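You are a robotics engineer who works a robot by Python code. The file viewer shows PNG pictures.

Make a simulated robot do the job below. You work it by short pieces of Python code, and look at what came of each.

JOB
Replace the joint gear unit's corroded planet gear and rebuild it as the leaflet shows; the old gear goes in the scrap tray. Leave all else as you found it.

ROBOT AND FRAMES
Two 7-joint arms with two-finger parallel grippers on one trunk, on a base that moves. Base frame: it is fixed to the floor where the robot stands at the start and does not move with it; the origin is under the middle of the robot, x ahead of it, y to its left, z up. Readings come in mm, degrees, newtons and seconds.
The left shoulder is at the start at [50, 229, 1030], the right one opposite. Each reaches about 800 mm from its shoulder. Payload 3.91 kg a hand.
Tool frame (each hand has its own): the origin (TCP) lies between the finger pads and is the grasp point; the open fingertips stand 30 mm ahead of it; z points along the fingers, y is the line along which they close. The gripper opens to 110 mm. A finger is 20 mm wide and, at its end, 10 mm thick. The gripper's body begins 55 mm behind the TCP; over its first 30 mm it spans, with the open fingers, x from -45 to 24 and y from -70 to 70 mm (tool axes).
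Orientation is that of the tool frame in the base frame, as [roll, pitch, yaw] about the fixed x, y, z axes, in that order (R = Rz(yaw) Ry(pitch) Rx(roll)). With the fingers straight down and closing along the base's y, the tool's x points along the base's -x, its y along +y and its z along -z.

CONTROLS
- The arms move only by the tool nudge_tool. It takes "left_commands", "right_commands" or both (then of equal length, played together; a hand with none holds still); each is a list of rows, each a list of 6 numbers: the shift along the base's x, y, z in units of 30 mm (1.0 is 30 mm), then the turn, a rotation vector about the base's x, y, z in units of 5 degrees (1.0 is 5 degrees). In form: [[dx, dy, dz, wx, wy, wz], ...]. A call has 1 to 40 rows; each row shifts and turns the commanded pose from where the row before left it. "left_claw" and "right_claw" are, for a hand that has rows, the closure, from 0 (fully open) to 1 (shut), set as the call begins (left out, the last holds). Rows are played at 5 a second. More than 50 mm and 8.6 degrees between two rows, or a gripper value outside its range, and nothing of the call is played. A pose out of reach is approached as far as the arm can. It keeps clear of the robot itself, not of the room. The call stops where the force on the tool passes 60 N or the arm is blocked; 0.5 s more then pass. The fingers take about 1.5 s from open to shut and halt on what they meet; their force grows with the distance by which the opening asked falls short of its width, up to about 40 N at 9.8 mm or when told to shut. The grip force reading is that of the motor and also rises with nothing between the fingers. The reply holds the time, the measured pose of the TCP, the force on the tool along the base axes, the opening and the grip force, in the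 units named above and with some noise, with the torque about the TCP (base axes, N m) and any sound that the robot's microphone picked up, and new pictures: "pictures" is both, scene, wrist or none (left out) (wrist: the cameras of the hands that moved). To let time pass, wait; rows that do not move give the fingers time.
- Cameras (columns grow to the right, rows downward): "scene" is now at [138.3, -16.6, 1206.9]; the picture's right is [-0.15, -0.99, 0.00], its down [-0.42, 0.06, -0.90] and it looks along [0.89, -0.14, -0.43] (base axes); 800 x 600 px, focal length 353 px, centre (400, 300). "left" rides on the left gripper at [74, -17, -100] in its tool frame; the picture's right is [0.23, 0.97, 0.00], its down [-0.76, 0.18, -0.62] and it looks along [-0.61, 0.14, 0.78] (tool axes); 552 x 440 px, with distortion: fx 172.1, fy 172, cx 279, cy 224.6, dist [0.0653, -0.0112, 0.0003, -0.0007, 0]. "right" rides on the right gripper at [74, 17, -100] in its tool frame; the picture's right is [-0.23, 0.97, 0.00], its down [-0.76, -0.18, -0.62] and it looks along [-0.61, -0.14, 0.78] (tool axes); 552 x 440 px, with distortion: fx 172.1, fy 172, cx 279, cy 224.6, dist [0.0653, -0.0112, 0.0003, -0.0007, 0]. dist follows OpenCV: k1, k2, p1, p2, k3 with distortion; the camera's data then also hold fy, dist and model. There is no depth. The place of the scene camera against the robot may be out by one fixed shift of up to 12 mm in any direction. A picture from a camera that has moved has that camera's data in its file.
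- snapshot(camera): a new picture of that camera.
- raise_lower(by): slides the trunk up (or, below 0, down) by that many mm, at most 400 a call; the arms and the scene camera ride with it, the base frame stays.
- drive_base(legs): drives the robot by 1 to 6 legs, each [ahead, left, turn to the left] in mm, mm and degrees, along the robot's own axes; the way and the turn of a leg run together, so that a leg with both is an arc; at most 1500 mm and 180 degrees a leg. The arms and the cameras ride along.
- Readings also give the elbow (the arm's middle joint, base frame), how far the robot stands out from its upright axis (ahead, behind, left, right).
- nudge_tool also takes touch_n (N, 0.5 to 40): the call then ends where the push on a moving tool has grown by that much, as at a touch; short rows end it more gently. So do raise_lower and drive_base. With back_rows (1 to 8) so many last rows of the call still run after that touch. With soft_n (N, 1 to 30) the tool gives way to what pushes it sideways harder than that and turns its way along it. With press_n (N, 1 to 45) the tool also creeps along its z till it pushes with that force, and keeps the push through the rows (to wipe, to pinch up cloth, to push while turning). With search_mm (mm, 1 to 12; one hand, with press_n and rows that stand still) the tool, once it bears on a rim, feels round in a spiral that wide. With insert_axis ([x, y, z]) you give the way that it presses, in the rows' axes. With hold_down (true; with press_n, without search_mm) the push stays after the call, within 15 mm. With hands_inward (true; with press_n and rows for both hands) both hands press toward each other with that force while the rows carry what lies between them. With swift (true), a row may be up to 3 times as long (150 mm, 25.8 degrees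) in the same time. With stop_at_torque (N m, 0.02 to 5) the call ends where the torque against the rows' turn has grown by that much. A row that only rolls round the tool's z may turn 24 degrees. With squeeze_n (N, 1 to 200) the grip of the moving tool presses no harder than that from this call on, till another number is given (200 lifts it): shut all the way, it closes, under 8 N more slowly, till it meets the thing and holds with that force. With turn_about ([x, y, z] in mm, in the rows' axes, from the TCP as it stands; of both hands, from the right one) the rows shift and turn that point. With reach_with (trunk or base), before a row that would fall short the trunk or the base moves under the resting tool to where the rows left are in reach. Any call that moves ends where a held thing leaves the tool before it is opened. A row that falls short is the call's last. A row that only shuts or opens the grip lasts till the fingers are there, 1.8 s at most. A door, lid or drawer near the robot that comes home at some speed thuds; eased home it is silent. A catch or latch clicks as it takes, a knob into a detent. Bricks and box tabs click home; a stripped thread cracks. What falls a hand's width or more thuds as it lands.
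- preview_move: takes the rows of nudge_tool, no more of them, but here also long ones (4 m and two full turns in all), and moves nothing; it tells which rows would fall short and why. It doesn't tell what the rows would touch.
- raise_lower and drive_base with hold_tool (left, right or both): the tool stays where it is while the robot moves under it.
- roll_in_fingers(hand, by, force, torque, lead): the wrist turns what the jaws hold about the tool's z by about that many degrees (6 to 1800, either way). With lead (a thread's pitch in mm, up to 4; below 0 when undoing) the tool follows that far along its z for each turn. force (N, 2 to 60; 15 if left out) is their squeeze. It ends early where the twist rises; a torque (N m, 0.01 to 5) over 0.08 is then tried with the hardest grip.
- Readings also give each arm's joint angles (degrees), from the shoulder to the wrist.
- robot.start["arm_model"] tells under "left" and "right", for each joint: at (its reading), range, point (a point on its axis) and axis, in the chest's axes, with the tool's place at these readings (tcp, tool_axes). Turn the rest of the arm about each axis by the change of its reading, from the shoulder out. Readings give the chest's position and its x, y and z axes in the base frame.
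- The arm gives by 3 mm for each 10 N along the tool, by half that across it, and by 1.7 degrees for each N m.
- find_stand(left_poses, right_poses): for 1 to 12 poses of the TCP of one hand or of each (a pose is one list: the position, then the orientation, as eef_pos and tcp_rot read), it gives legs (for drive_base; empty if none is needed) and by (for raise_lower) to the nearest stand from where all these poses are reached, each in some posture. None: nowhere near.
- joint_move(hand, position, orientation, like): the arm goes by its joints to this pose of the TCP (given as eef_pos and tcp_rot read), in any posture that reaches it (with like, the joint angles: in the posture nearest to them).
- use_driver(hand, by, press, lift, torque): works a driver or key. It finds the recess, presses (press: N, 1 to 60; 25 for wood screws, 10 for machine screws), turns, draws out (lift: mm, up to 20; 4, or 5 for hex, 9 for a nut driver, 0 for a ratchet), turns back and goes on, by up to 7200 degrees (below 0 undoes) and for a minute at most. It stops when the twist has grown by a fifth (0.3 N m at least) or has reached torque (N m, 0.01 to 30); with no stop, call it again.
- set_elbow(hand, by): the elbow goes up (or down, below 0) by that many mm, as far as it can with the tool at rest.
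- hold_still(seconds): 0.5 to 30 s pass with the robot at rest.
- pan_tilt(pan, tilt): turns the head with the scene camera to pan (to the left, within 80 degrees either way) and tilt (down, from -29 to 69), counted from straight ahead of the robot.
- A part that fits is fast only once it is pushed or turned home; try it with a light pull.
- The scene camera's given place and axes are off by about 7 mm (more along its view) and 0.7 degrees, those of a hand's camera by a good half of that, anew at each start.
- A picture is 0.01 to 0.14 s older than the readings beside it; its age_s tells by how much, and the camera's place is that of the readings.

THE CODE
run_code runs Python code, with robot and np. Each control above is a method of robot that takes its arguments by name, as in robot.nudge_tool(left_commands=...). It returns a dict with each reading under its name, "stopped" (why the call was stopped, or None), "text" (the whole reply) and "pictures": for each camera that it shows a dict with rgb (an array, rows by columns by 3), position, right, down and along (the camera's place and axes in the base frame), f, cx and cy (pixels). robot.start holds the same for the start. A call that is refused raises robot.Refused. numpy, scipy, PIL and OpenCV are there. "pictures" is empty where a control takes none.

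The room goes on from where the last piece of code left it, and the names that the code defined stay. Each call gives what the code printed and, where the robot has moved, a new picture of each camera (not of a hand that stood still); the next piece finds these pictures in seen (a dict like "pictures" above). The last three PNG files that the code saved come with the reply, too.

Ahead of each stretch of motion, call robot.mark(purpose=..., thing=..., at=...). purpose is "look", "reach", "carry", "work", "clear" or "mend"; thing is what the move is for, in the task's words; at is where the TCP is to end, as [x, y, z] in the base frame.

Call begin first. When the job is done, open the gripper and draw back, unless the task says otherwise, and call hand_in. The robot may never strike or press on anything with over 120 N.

Request:
begin()

```text
The code runs in /workdir/runs/start0.
time: 0.0
left_eef_pos: [494.6, 79.4, 1127.0]
left_tcp_rot: [-180.0, 0.0, 180.0]
left_wrist_force: [-0.2, -0.1, 0.4]
left_wrist_torque: [0.03, -0.01, 0.03]
left_width: 110.1
left_finger_force: 0.0
left_joint angles: [119.5, 13.2, -83.5, 59.4, -70.2, 115.2, -127.6]
left_elbow: [312.3, 281.1, 1182.3]
right_eef_pos: [372.2, -187.0, 1060.2]
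right_tcp_rot: [179.9, -0.1, -180.0]
right_wrist_force: [0.5, 0.2, 0.4]
right_wrist_torque: [-0.01, 0.01, 0.01]
right_width: 110.2
right_finger_force: 0.1
right_joint angles: [109.4, 44.7, -71.5, 107.7, -64.9, 115.2, -108.9]
right_elbow: [268.3, -431.4, 1114.1]
trunk travel left (down, up): [-250.0, 253.0]
robot x, y, heading: [0.6, -3.5, -0.1]
stands out: [542.0, 295.0, 347.0, 501.0]
chest position: [-0.6, -1.2, 1032.0]
chest axes: [[1.0, 0.0, 0.0], [0.0, 1.0, 0.0], [0.0, 0.0, 1.0]]
head pan, tilt: [-8.7, 25.3]
at 0 s; pictures: scene, right, left
```

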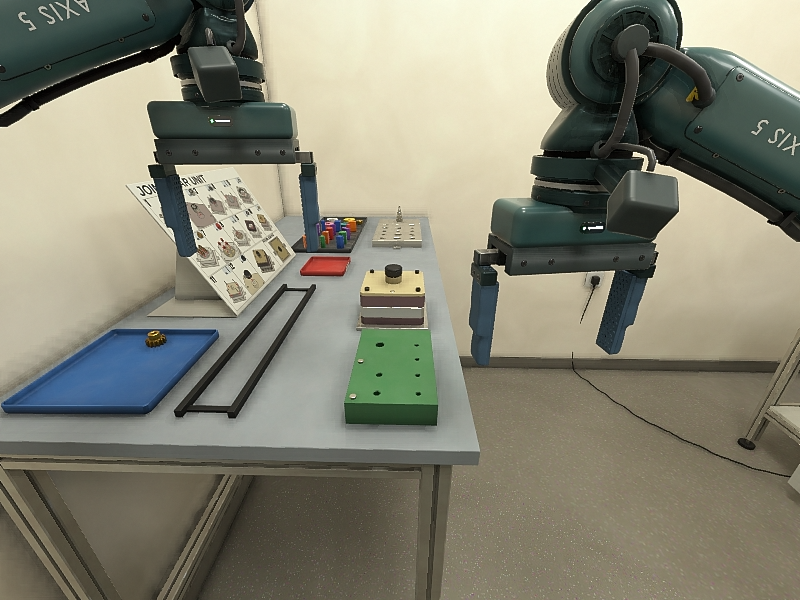

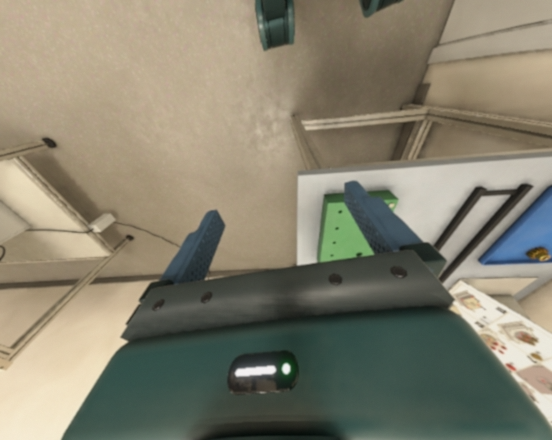

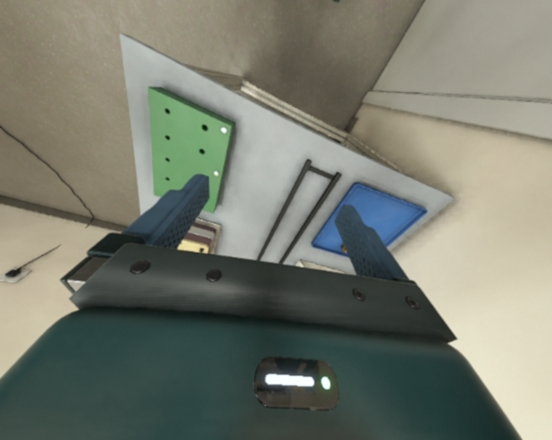

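```python
from PIL import Image
import cv2, json
print(robot.start.keys())
p=robot.start['pictures']['scene']
print({k:v for k,v in p.items() if k!='rgb'})
print(robot.start['arm_model'])
def save(rgb,name,box=None,s=3):
    im=Image.fromarray(np.asarray(rgb).astype(np.uint8))
    if box: im=im.crop(box)
    im=im.resize((int(im.width*s),int(im.height*s)),Image.LANCZOS)
    im.save(name)
save(p['rgb'],'a.png',(110,150,450,440),4)
print([m for m in dir(robot) if not m.startswith('_')])
```

```text
dict_keys(['stopped', 'text', 'time', 'left_eef_pos', 'left_tcp_rot', 'left_wrist_force', 'left_wrist_torque', 'left_width', 'left_finger_force', 'left_joint angles', 'left_elbow', 'right_eef_pos', 'right_tcp_rot', 'right_wrist_force', 'right_wrist_torque', 'right_width', 'right_finger_force', 'right_joint angles', 'right_elbow', 'trunk travel left (down, up)', 'robot x, y, heading', 'stands out', 'chest position', 'chest axes', 'head pan, tilt', 'pictures', 'arm_model'])
{'position': array([ 138.3,  -16.6, 1206.9]), 'right': array([-0.1508, -0.9886,  0.    ]), 'down': array([-0.422 ,  0.0644, -0.9043]), 'along': array([ 0.894 , -0.1364, -0.4268]), 'f': 353.3, 'cx': 400.0, 'cy': 300.0, 'age_s': 0.019}
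{'left': {'at': [119.54, 13.19, -83.48, 59.44, -70.23, 115.16, -127.61], 'range': [[-66.0, 170.0], [-23.0, 147.0], [-147.0, 147.0], [2.0, 144.0], [-164.0, 164.0], [-115.0, 115.0], [-172.0, 172.0]], 'point': [[50.0, 164.6, 0.0], [50.0, 229.0, 0.0], [128.8, 250.2, 44.6], [315.4, 280.4, 153.0], [381.6, 225.3, 200.0], [494.3, 79.0, 286.7], [494.3, 79.0, 231.7]], 'axis': [[0.0, -1.0, 0.0], [-0.493, 0.0, 0.87], [-0.8471, -0.2281, -0.48], [0.5124, -0.1105, -0.8516], [-0.5523, 0.717, -0.4253], [0.7921, 0.6103, 0.0002], [-0.0003, 0.0, 1.0]], 'slides': [False, False, False, False, False, False, False], 'tcp': [494.3, 79.0, 96.7], 'tool_axes': [[-1.0, -0.0001, -0.0003], [-0.0001, 1.0, 0.0], [0.0003, 0.0, -1.0]]}, 'right': {'at': [109.44, 44.68, -71.45, 107.73, -64.86, 115.16, -108.94], 'range': [[-66.0, 170.0], [-23.0, 147.0], [-147.0, 147.0], [2.0, 144.0], [-164.0, 164.0], [-115.0, 115.0], [-172.0, 172.0]], 'point': [[50.0, -164.6, 0.0], [50.0, -229.0, 0.0], [112.4, -294.4, 22.0], [268.3, -433.5, 83.8], [312.5, -360.6, 132.3], [372.4, -185.9, 219.0], [372.4, -185.9, 164.0]], 'axis': [[0.0, -1.0, 0.0], [0.3329, 0.0, -0.943], [0.6705, -0.7032, 0.2367], [-0.5265, -0.2262, 0.8195], [0.2938, 0.8562, 0.425], [-0.9459, 0.3245, 0.0001], [-0.0002, -0.0002, -1.0]], 'slides': [False, False, False, False, False, False, False], 'tcp': [372.4, -186.0, 29.0], 'tool_axes': [[-1.0, -0.0001, 0.0002], [-0.0001, 1.0, -0.0002], [-0.0002, -0.0002, -1.0]]}}
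['Refused', 'start']
at 0 s; pictures: a.png
```

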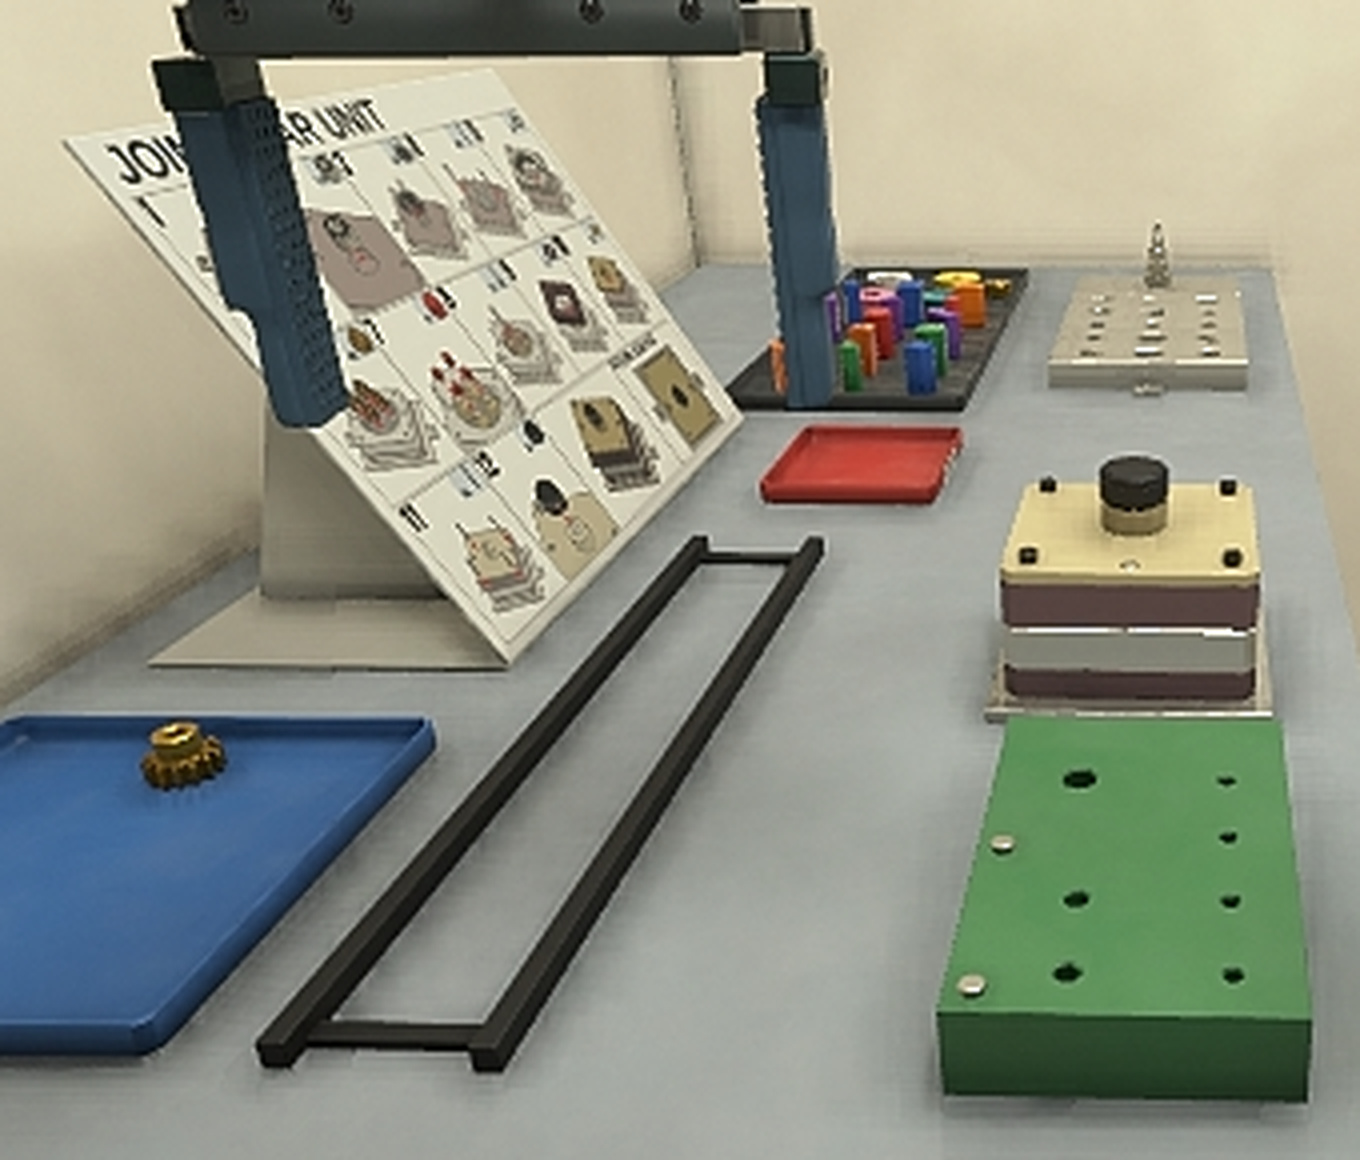

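```python
from scipy.spatial.transform import Rotation as Rot
def ray(p,u,v):
    if 'dist' in p and p['dist'] is not None:
        K=np.array([[p['f'],0,p['cx']],[0,p.get('fy',p['f']),p['cy']],[0,0,1.]])
        x,y=cv2.undistortPointsIter(np.array([[[u,v]]],float),K,np.array(p['dist'],float),None,None,(3,100,1e-9))[0,0]
    else:
        x=(u-p['cx'])/p['f']; y=(v-p['cy'])/p['f']
    d=x*np.array(p['right'])+y*np.array(p['down'])+np.array(p['along'])
    return np.array(p['position'],float), d/np.linalg.norm(d)
def onz(p,u,v,z):
    o,d=ray(p,u,v); return o+d*(z-o[2])/d[2]
def tri(obs):
    A=np.zeros((3,3));b=np.zeros(3);rs=[]
    for p,u,v in obs:
        o,d=ray(p,u,v);M=np.eye(3)-np.outer(d,d);A+=M;b+=M@o;rs.append((o,M))
    X=np.linalg.solve(A,b)
    return X,[round(float(np.linalg.norm(M@(X-o))),1) for o,M in rs]
def proj(p,X):
    X=np.atleast_2d(np.array(X,float))-np.array(p['position'])
    c=np.stack([X@np.array(p['right']),X@np.array(p['down']),X@np.array(p['along'])],1)
    x=c[:,0]/c[:,2];y=c[:,1]/c[:,2]
    if 'dist' in p and p['dist'] is not None:
        k1,k2,p1,p2,k3=p['dist'];r2=x*x+y*y;k=1+k1*r2+k2*r2**2+k3*r2**3
        x,y=x*k+2*p1*x*y+p2*(r2+2*x*x),y*k+p1*(r2+2*y*y)+2*p2*x*y
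    return np.stack([p['cx']+p['f']*x,p['cy']+p.get('fy',p['f'])*y],1)
np.set_printoptions(precision=1,suppress=True)
P0=robot.start['pictures']
print({k:v for k,v in P0['left'].items() if k!='rgb'})
print(tri([(P0['scene'],479,451),(P0['left'],121,34),(P0['right'],298,174)]))
print(tri([(P0['scene'],438,404),(P0['left'],149,87),(P0['right'],324,195)]))
print(tri([(P0['scene'],353,396),(P0['left'],223,130),(P0['right'],392,206)]))
X,_=tri([(P0['scene'],479,451),(P0['left'],121,34),(P0['right'],298,174)])
zt=X[2]
for n,(u,v) in dict(corner=(479,451),farcorner=(428,217),farback=(284,217),nearback=(0,442),unit_nl=(357,329),unit_nr=(428,329),red=(325,268),blue=(110,370),gear=(156,343),leaf_n=(237,316),leaf_f=(296,255),rail_n=(205,415),rail_f=(299,290),green=(437,425)).items():
    print(n,onz(P0['scene'],u,v,zt))
for n,(u,v) in dict(leg=(430,598),wall=(600,368),shelf=(746,445),plug=(795,485),cable=(575,372)).items():
    print(n,onz(P0['scene'],u,v,0))
```

```text
{'position': array([ 420.4,   60.3, 1226.5]), 'right': array([-0.2,  1. ,  0. ]), 'down': array([0.8, 0.2, 0.6]), 'along': array([ 0.6,  0.1, -0.8]), 'f': 172.1, 'cx': 279.0, 'cy': 224.6, 'fy': 172.0, 'dist': array([ 0.1, -0. ,  0. , -0. ,  0. ]), 'model': 'radial', 'age_s': 0.028}
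(array([ 425.8, -160.6,  861.2]), [4.1, 1.4, 2.9])
(array([ 469.5, -121.2,  892.8]), [8.4, 2.4, 10.0])
(array([500.1, -14.3, 902.5]), [3.5, 2.1, 2.6])
corner [ 427.3 -156.8  861.2]
farcorner [1720.5 -387.3  861.2]
farback [1819.6  262.5  861.2]
nearback [529.8 424.6 861.2]
unit_nl [743.8 -24.  861.2]
unit_nr [ 722.9 -161.1  861.2]
red [1104.7   51.2  861.2]
blue [671.2 375.7 861.2]
gear [747.9 340.2 861.2]
leaf_n [836.2 221.8 861.2]
leaf_f [1238.8  145.8  861.2]
rail_n [540.9 189.6 861.2]
rail_f [955.9 107.8 861.2]
green [ 475.7 -117.1  861.2]
leg [ 671.2 -185.     0. ]
wall [ 1599.4 -1389.8     0. ]
shelf [ 1005.2 -1647.3     0. ]
plug [  814.5 -1635.9     0. ]
cable [ 1586.6 -1227.2     0. ]
at 0 s; pictures: none, as the robot has not moved
```

```python
for uv in [(275,48),(258,10),(294,10),(367,15),(400,0)]:
    print(uv,onz(P0['right'],*uv,60))
print(onz(P0['left'],335,1,60))
for uv in [(296,115),(415,108)]:
    print('foot',uv,onz(P0['right'],*uv,0))
save(P0['right']['rgb'],'a.png',(220,0,552,280),3)
a=np.radians(-10.1);U=np.array([np.cos(a),np.sin(a),0]);V=np.array([-np.sin(a),np.cos(a),0]);O=np.array([427,-157,0.])
def B(u,v,z): return O+u*U+v*V+np.array([0,0,z])
def toB(X): X=np.array(X,float)-O; return np.array([X@U,X@V,X[2]])
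print(toB(onz(P0['scene'],156,339,875)))
print(robot.find_stand(left_poses=[list(B(225,530,885))+[180,0,-100]]))
print(robot.find_stand(left_poses=[list(B(225,530,885))+[180,0,170]]))
```

```text
(275, 48) [ 185.2 -160.2   60. ]
(258, 10) [  72.5 -201.2   60. ]
(294, 10) [104.7 -62.2  60. ]
(367, 15) [186.5 219.1  60. ]
(400, 0) [179.4 337.9  60. ]
[127.6 229.7  60. ]
foot (296, 115) [ 450.8 -106.4    0. ]
foot (415, 108) [578.5 521.6   0. ]
[220.4 536.2 875. ]
{'stopped': None, 'text': 'legs: [[150.0, 75.0, 0.0], [0.0, 0.0, -15.0]]\nby: 0.0', 'legs': [[150.0, 75.0, 0.0], [0.0, 0.0, -15.0]], 'by': 0.0, 'pictures': {}}
{'stopped': None, 'text': 'legs: [[150.0, 75.0, 0.0], [0.0, 0.0, -15.0]]\nby: 0.0', 'legs': [[150.0, 75.0, 0.0], [0.0, 0.0, -15.0]], 'by': 0.0, 'pictures': {}}
at 0 s; pictures: scene, a.png
```

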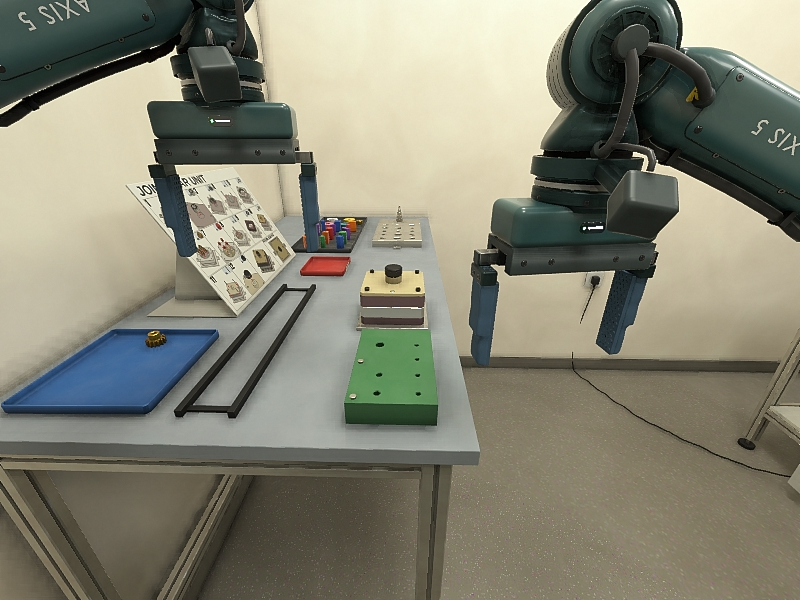

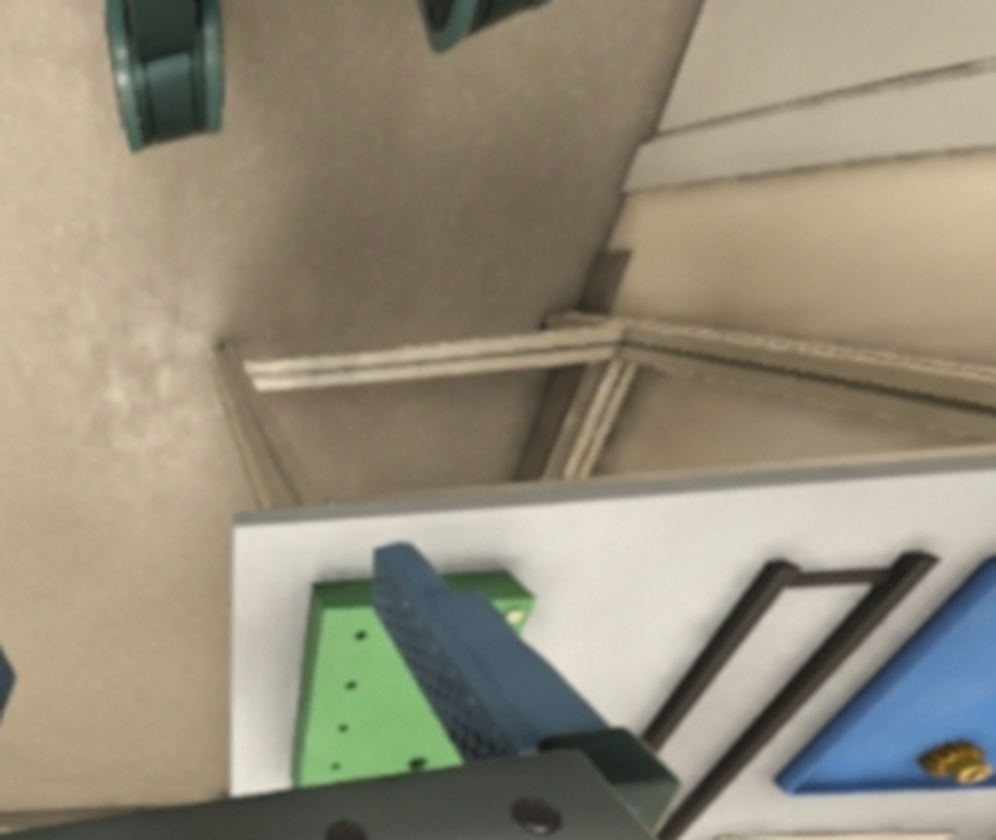

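```python
def show(r,hands=('left','right')):
    print('t',r['time'],'stopped',r['stopped'])
    for h in hands:
        print(h,r[h+'_eef_pos'],r[h+'_tcp_rot'],'F',r[h+'_wrist_force'],'T',r[h+'_wrist_torque'],'w',r[h+'_width'],'g',r[h+'_finger_force'])
robot.mark(purpose='look',thing='leaflet and joint gear unit',at=list(B(280,30,1127)))
r=robot.pan_tilt(pan=0,tilt=48)
save(r['pictures']['scene']['rgb'],'a.png',None,1)
S1=r['pictures']['scene']
th=np.radians(79.9); d=B(360,-470,0)[:2]-np.array([0.6,-3.5])
Vm=np.array([[np.sin(th),-(1-np.cos(th))],[1-np.cos(th),np.sin(th)]])/th
xi=np.linalg.solve(Vm,d);print(xi)
r=robot.drive_base(legs=[[float(xi[0]),float(xi[1]),80.0]])
print(r['text'])
S2=r['pictures']['scene']
```

```text
[  107.7 -1052.5]
time: 10.9
left_eef_pos: [716.9, -190.0, 1126.7]
left_tcp_rot: [180.0, 0.1, -100.7]
left_wrist_force: [0.4, 0.2, 0.4]
left_wrist_torque: [-0.03, 0.0, -0.01]
left_width: 110.1
left_finger_force: 0.0
left_joint angles: [119.5, 13.2, -83.5, 59.4, -70.2, 115.2, -127.6]
left_elbow: [484.6, -327.7, 1181.7]
right_eef_pos: [954.3, -359.7, 1058.6]
right_tcp_rot: [180.0, 0.0, -100.8]
right_wrist_force: [0.4, -0.9, -0.3]
right_wrist_torque: [0.01, -0.03, -0.01]
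right_width: 110.2
right_finger_force: 0.1
right_joint angles: [109.4, 44.7, -71.5, 107.7, -64.9, 115.2, -108.9]
right_elbow: [1178.5, -506.9, 1113.3]
trunk travel left (down, up): [-250.0, 253.0]
robot x, y, heading: [700.4, -692.8, 79.2]
stands out: [542.0, 295.0, 347.0, 501.0]
chest position: [701.1, -690.7, 1030.8]
chest axes: [[0.1873, 0.9823, 0.0001], [-0.9823, 0.1873, -0.0002], [-0.0003, 0.0, 1.0]]
head pan, tilt: [0.0, 48.1]
cut short: leg 1
at 11 s; pictures: scene, right, left, a.png
```

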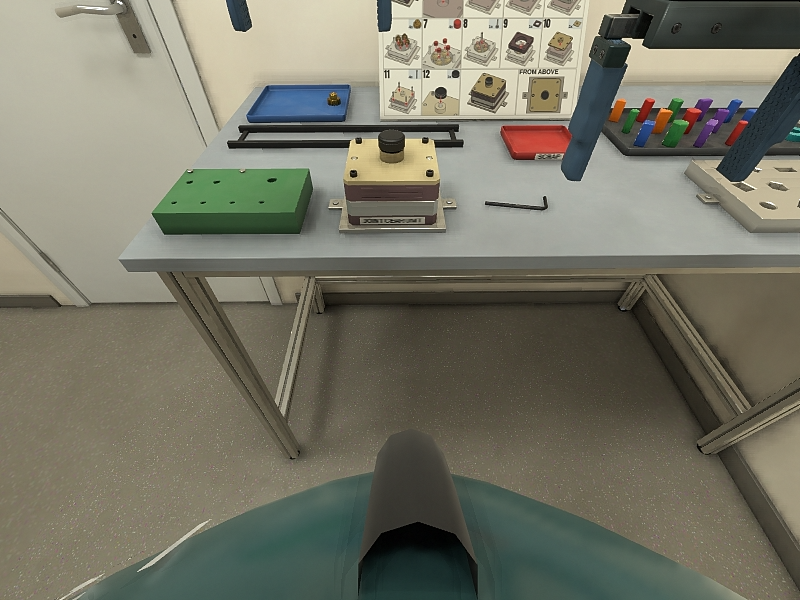

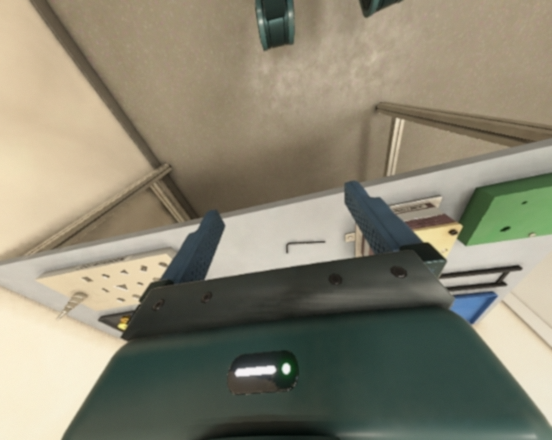

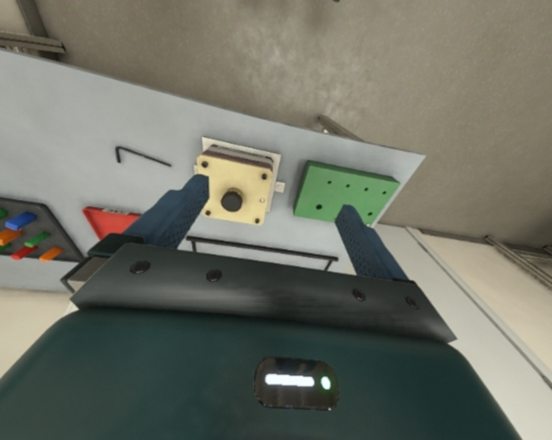

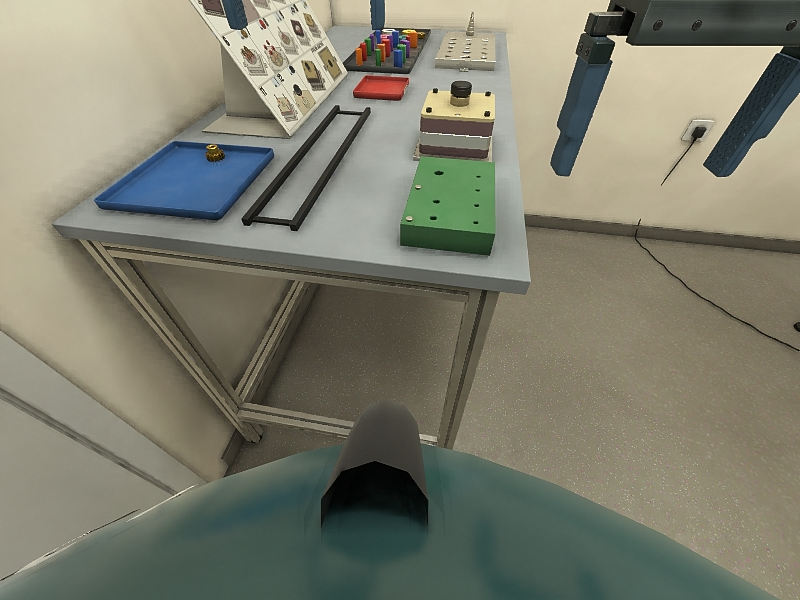

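```python
print(r['stopped'])
print({k:v for k,v in S2.items() if k!='rgb'})
for n,uv in dict(corner=(119,259),front_r=(790,254),unit_fl=(339,232),unit_fr=(446,231),key_tip=(486,204),key_bend=(545,208),key_short=(546,197),green_fl=(163,234),green_fr=(301,233),rail_fl=(229,147),rail_fr=(463,146),rail_bl=(240,131),rail_br=(459,130),blue_fl=(247,122),blue_fr=(347,121),blue_br=(351,88),gear=(334,102),red_fl=(512,159),leaf_l=(380,119),leaf_r=(576,118)).items():
    print(n,toB(onz(S2,*uv,861)))
save(S2['rgb'],'a.png',(220,0,600,250),4)
L2=seen['left'];R2=seen['right']
print('chest nose',tri([(S1,383,402),(S2,412,430)]))
```

```text
None
{'position': array([ 724.9, -571.5, 1166.1]), 'right': array([ 1. , -0.2,  0. ]), 'down': array([-0.1, -0.7, -0.7]), 'along': array([ 0.1,  0.7, -0.7]), 'f': 353.3, 'cx': 400.0, 'cy': 300.0, 'age_s': 0.029}
corner [  6.2  -6.  861. ]
front_r [883.2  -6.6 861. ]
unit_fl [285.3  47.5 861. ]
unit_fr [435.7  48.  861. ]
key_tip [503.8 114.8 861. ]
key_bend [591.4 103.  861. ]
key_short [601.6 133.3 861. ]
green_fl [ 40.3  45.9 861. ]
green_fr [232.4  45.9 861. ]
rail_fl [ 49.3 312.8 861. ]
rail_fr [494.4 311.8 861. ]
rail_bl [ 49.3 384.4 861. ]
rail_br [495.7 384.1 861. ]
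blue_fl [ 51.1 429.4 861. ]
blue_fr [262.7 432.2 861. ]
blue_br [254.7 637.3 861. ]
gear [222.6 542.3 861. ]
red_fl [576.2 258.8 861. ]
leaf_l [332.7 442.  861. ]
leaf_r [756.2 442.5 861. ]
chest nose (array([ 912.8,   76.1, -488.7]), [12.5, 12.5])
at 11 s; pictures: a.png
```

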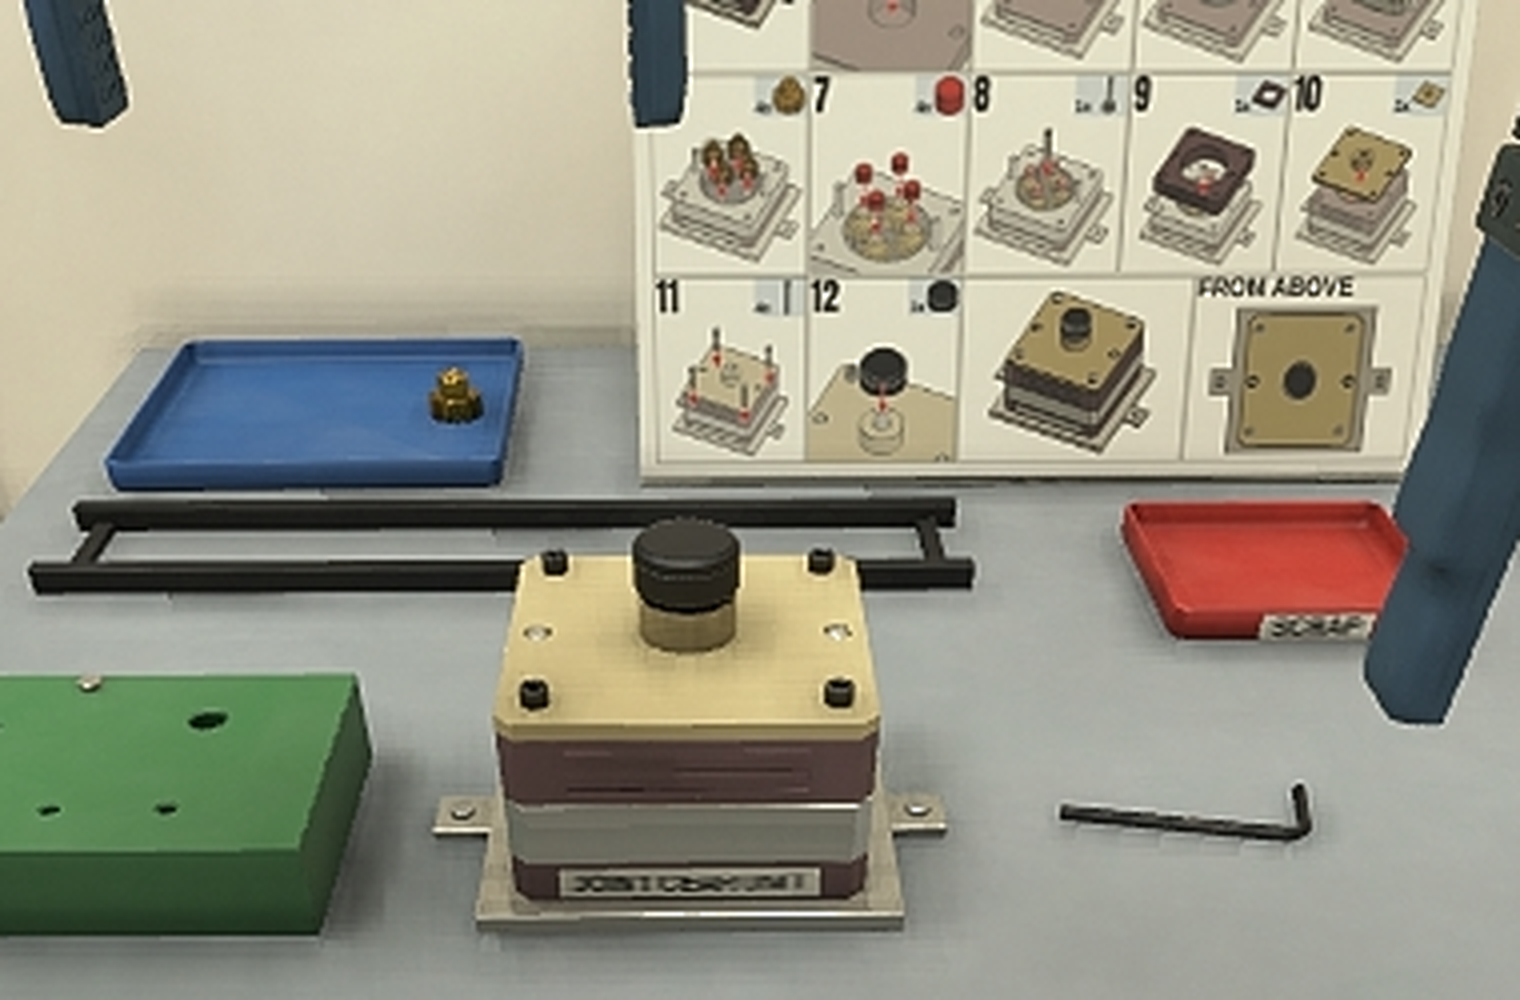

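```python
robot.mark(purpose='look',thing='leaflet',at=list(B(280,220,1127)))
r=robot.drive_base(legs=[[205,0,0.7]])
print(r['text'])
S3=r['pictures']['scene']
r=robot.pan_tilt(pan=0,tilt=33)
S4=r['pictures']['scene']
save(S3['rgb'],'a.png',None,1.5)
save(S4['rgb'],'b.png',(370,70,670,290),5)
```

```text
time: 12.8
left_eef_pos: [748.5, 5.8, 1125.9]
left_tcp_rot: [-180.0, 0.0, -100.1]
left_wrist_force: [-0.6, -0.7, 0.3]
left_wrist_torque: [0.04, -0.01, 0.04]
left_width: 110.1
left_finger_force: 0.1
left_joint angles: [119.5, 13.2, -83.5, 59.4, -70.2, 115.2, -127.6]
left_elbow: [517.6, -135.1, 1183.5]
right_eef_pos: [986.9, -159.5, 1059.2]
right_tcp_rot: [180.0, 0.0, -100.1]
right_wrist_force: [0.2, -0.5, -0.1]
right_wrist_torque: [-0.01, 0.02, 0.01]
right_width: 110.2
right_finger_force: 0.1
right_joint angles: [109.4, 44.7, -71.5, 107.7, -64.9, 115.2, -108.9]
right_elbow: [1212.6, -308.1, 1112.0]
trunk travel left (down, up): [-250.0, 253.0]
robot x, y, heading: [740.8, -491.5, 79.7]
stands out: [542.0, 295.0, 347.0, 501.0]
chest position: [738.0, -494.7, 1029.9]
chest axes: [[0.1753, 0.9845, -0.0003], [-0.9845, 0.1753, 0.0], [0.0, 0.0003, 1.0]]
head pan, tilt: [0.0, 48.1]
at 14 s; pictures: scene, right, left, a.png, b.png
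```

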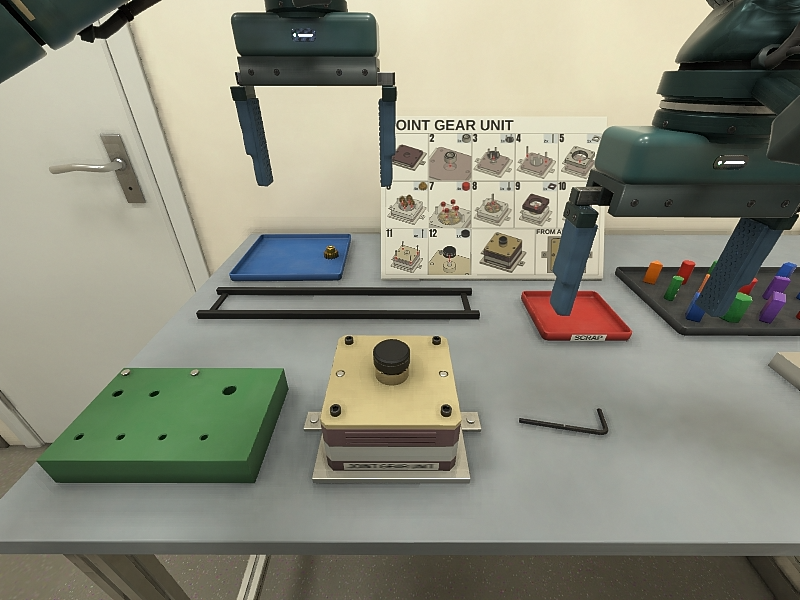

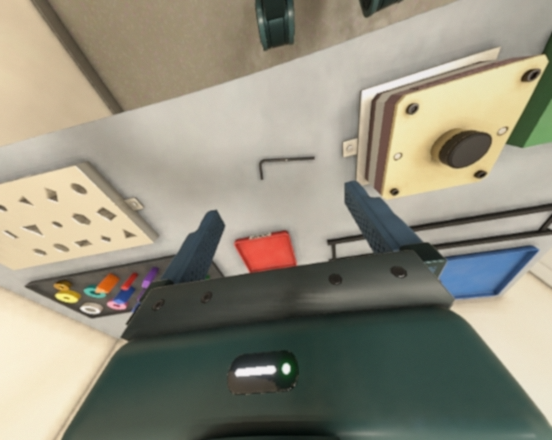

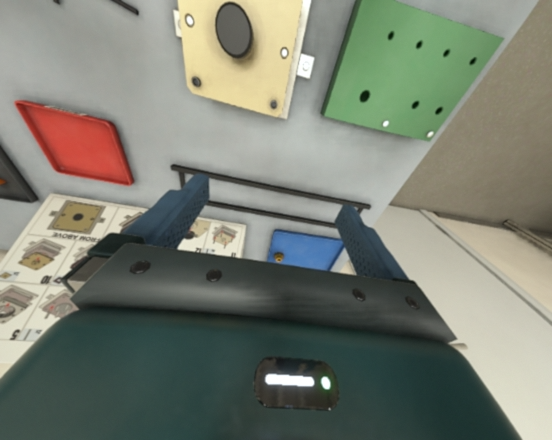

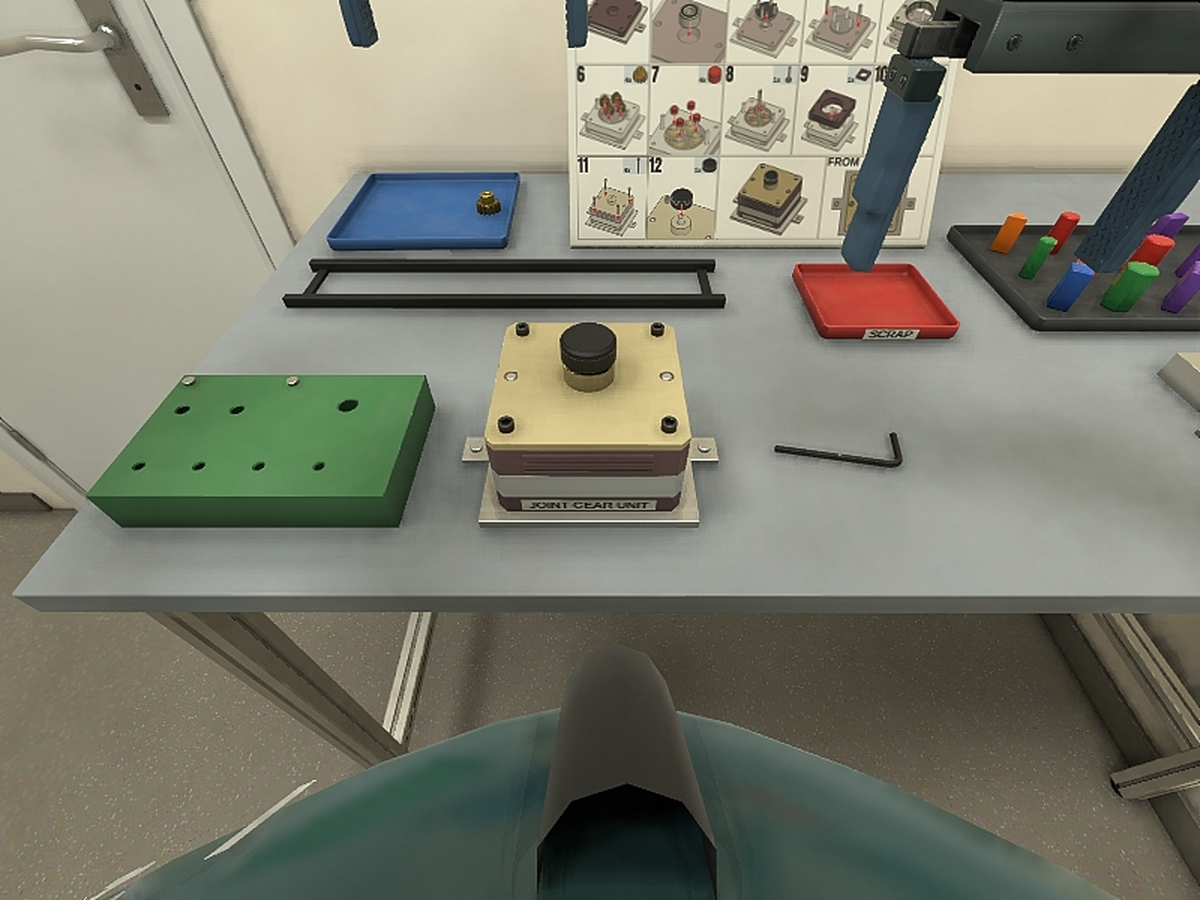

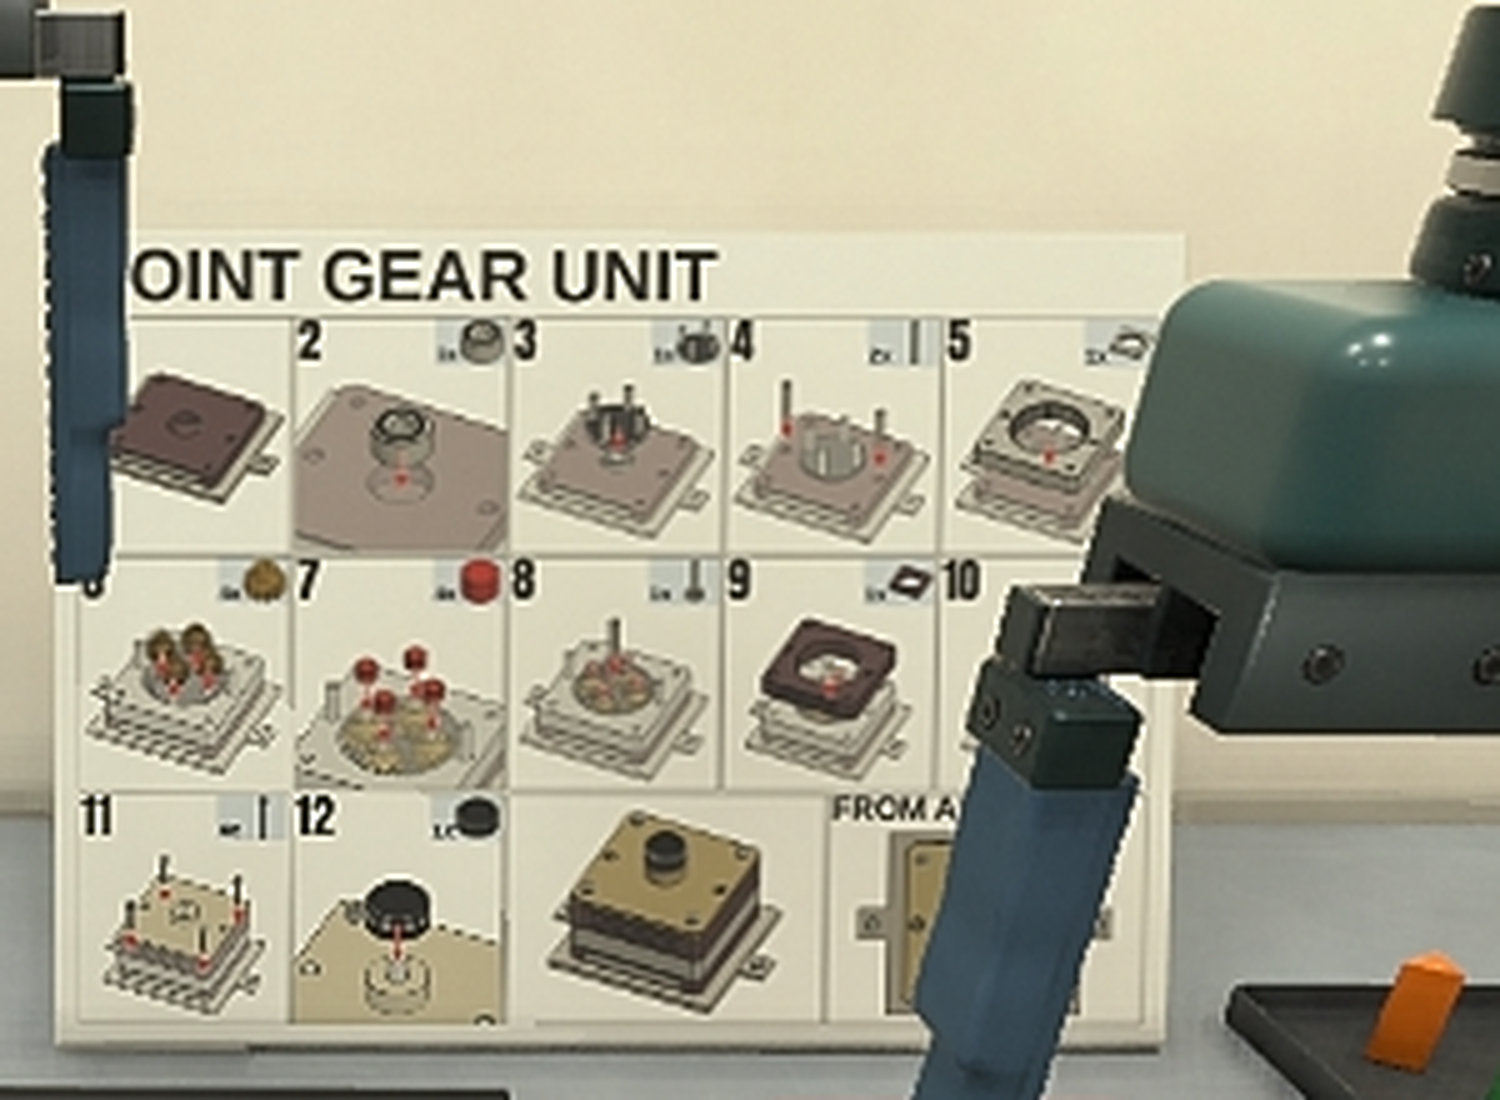

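```python
L3=seen['left'];R3=seen['right']
np.set_printoptions(precision=2,suppress=True,linewidth=160)
for i in range(5):
    s=robot.snapshot(camera='left')
    if i==0: print(s.keys()); print(s['text'])
    p=s['pictures']['left']
    print(p['position'],p['along']*100,s.get('left_eef_pos'),s.get('left_tcp_rot'),s.get('time'))
for i in range(4):
    s=robot.snapshot(camera='scene');p=s['pictures']['scene']
    print(p['position'],p['along']*100)
save(S4['rgb'],'a.png',(290,320,630,500),4.5)
```

```text
dict_keys(['stopped', 'text', 'taken', 'pictures'])
taken
[ 751.8  -68.7 1225.7] [ -3.38  62.25 -78.2 ] None None None
[ 751.8  -68.7 1225.7] [ -3.38  62.25 -78.2 ] None None None
[ 751.8  -68.7 1225.7] [ -3.38  62.25 -78.2 ] None None None
[ 751.8  -68.7 1225.7] [ -3.38  62.25 -78.2 ] None None None
[ 751.8  -68.7 1225.7] [ -3.38  62.25 -78.2 ] None None None
[ 762.7 -360.7 1192.3] [ 14.71  82.58 -54.44]
[ 762.7 -360.7 1192.3] [ 14.71  82.58 -54.44]
[ 762.7 -360.7 1192.3] [ 14.71  82.58 -54.44]
[ 762.7 -360.7 1192.3] [ 14.71  82.58 -54.44]
at 14 s; pictures: a.png
```

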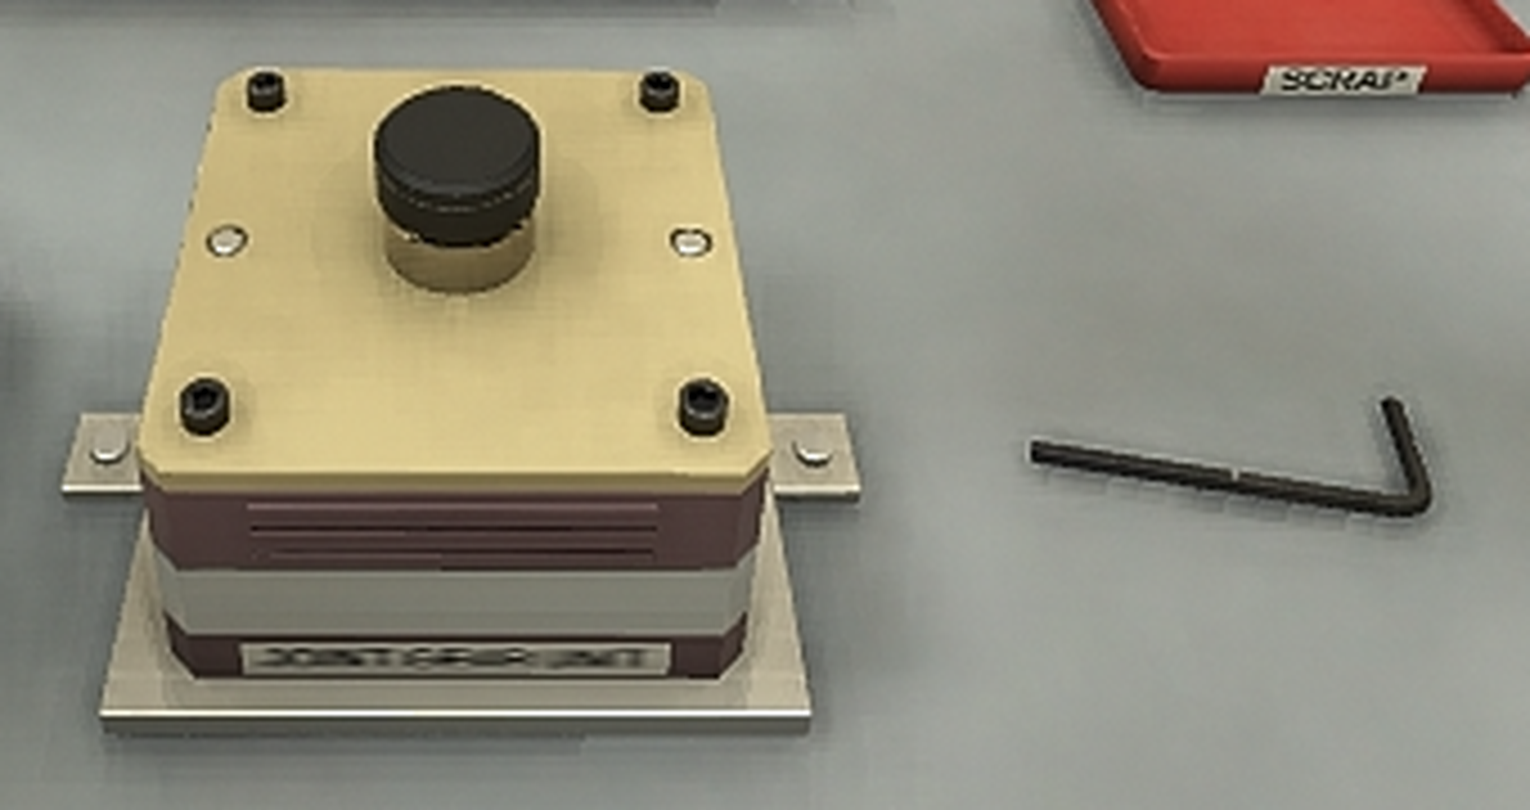

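```python
from PIL import ImageDraw
from scipy.optimize import least_squares
PICS={'S0':('scene',P0['scene']),'L0':('left',P0['left']),'R0':('right',P0['right']),'S1':('scene',S1),'S2':('scene',S2),'L2':('left',L2),'R2':('right',R2),'S3':('scene',S3),'S4':('scene',S4),'L3':('left',L3),'R3':('right',R3)}
def gray(p): return np.asarray(p['rgb']).astype(float).mean(2)
def blob(p,u,v,R=5,sign=-1,it=4,frac=0.5):
    g=gray(p)*sign
    yy,xx=np.mgrid[0:g.shape[0],0:g.shape[1]]
    for _ in range(it):
        d=np.hypot(xx-u,yy-v);m=d<=R;ring=(d>R-1)&(d<=R+1)
        bg=np.median(g[ring]);pk=g[m].max()
        w=np.clip((g[m]-bg)/(pk-bg+1e-9)-0.25,0,frac)
        u=(w*xx[m]).sum()/w.sum();v=(w*yy[m]).sum()/w.sum()
    return u,v
def zoom(p,name,box,s=6,pts=None,grid=10,gain=None):
    rgb=np.asarray(p['rgb']).astype(float)
    if gain: rgb=255*(rgb/255)**gain
    im=Image.fromarray(rgb.clip(0,255).astype(np.uint8)).crop(box)
    im=im.resize((int(im.width*s),int(im.height*s)),Image.BICUBIC);d=ImageDraw.Draw(im)
    f=lambda u,v:((u-box[0]+0.5)*s,(v-box[1]+0.5)*s)
    if grid:
        for u in range((box[0]//grid+1)*grid,box[2],grid):
            x,_=f(u,0);d.line([x,0,x,8],fill=(255,255,0));d.text((x+2,8),str(u),fill=(255,0,0))
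        for v in range((box[1]//grid+1)*grid,box[3],grid):
            _,y=f(0,v);d.line([0,y,8,y],fill=(255,255,0));d.text((10,y-5),str(v),fill=(255,0,0))
    if pts is not None:
        for u,v in pts:
            x,y=f(u,v);d.ellipse([x-1.5,y-1.5,x+1.5,y+1.5],fill=(0,255,255))
    if name: im.save(name)
    return im
raw={
'S4':dict(h1=(79,437),h2=(121,437),h3=(163,437),h4=(204,437),m1=(117,393),m2=(154,393),big=(229,390),sFL=(335,410),sFR=(446,410),sBL=(349,340),sBR=(436,340),dL=(340,373),dR=(443,373)),
'S3':dict(h1=(92,311),h2=(132,310),h3=(172,310),h4=(212,310),m1=(121,273),m2=(158,273),big=(232,270),sFL=(337,283),sFR=(446,283),sBL=(348,219),sBR=(438,219),dL=(340,251),dR=(444,251)),
'S2':dict(h1=(173,202),h2=(202,202),h3=(232,202),h4=(261,202),m1=(189,182),m2=(216,182),big=(271,180),sFL=(353,173),sFR=(430,173),sBL=(358,140),sBR=(425,140),dL=(354,158),dR=(429,158)),
'S1':dict(h1=(476,222),h2=(476,205),h3=(478,190),h4=(478,176),m1=(434,218),m2=(436,201),big=(438,173),sFL=(489,114),sFR=(489,92),sBL=(431,110),sBR=(435,90)),
'S0':dict(h1=(418,393),h2=(417,375),h3=(417,359),h4=(416,345),m1=(376,393),m2=(379,374),big=(380,344),sFL=(418,289),sFR=(417,271),sBL=(367,289),sBR=(372,271)),
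'L0':dict(h1=(167,111),h2=(167,137),h3=(167,159),h4=(168,179),m1=(204,127),m2=(202,151)),
'R0':dict(h1=(340,211),h2=(337,228),h3=(334,242),h4=(332,255),m2=(359,254)),
'L2':dict(h1=(384,192),h2=(366,188),h3=(348,185),h4=(329,182),big=(319,206),sFL=(264,177),sFR=(205,164),sBL=(257,220),sBR=(207,212)),
'L3':dict(h1=(473,61),h2=(446,53),h3=(419,45),h4=(390,36),m1=(438,110),m2=(415,104),big=(364,96),sBL=(274,104),sBR=(197,82),dL=(284,52),dR=(190,20)),
'R3':dict(sFL=(532,75),sFR=(411,108),sBL=(480,174),sBR=(394,191),dL=(502,131),dR=(398,156)),
}
OBS=[]
tiles=[]
for k,fs in raw.items():
    p=PICS[k][1]
    for n,(u,v) in fs.items():
        big=k in('S3','S4','R3','L3')
        R=(9 if big else 6) if (n=='big' or n[0]=='s') else (6 if big else 4)
        if k=='R3' and n[0]=='s': R=10 if n[1]=='F' else 7
        if n[0]=='d':
            uu,vv=blob(p,u,v,3,sign=1)
        else: uu,vv=blob(p,u,v,R)
        OBS.append((k,n,uu,vv))
        t=zoom(p,None,(u-10,v-10,u+10,v+10),5,[(uu,vv)],grid=0);ImageDraw.Draw(t).text((1,1),k+n,fill=(255,0,0));tiles.append(t)
def sheet(tiles,name,nc=14):
    w=max(t.width for t in tiles);h=max(t.height for t in tiles)
    im=Image.new('RGB',(w*min(nc,len(tiles)),h*((len(tiles)+nc-1)//nc)))
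    for i,t in enumerate(tiles): im.paste(t,((i%nc)*w,(i//nc)*h))
    im.save(name)
sheet(tiles,'a.png')
```

```text
at 14 s; pictures: a.png
```

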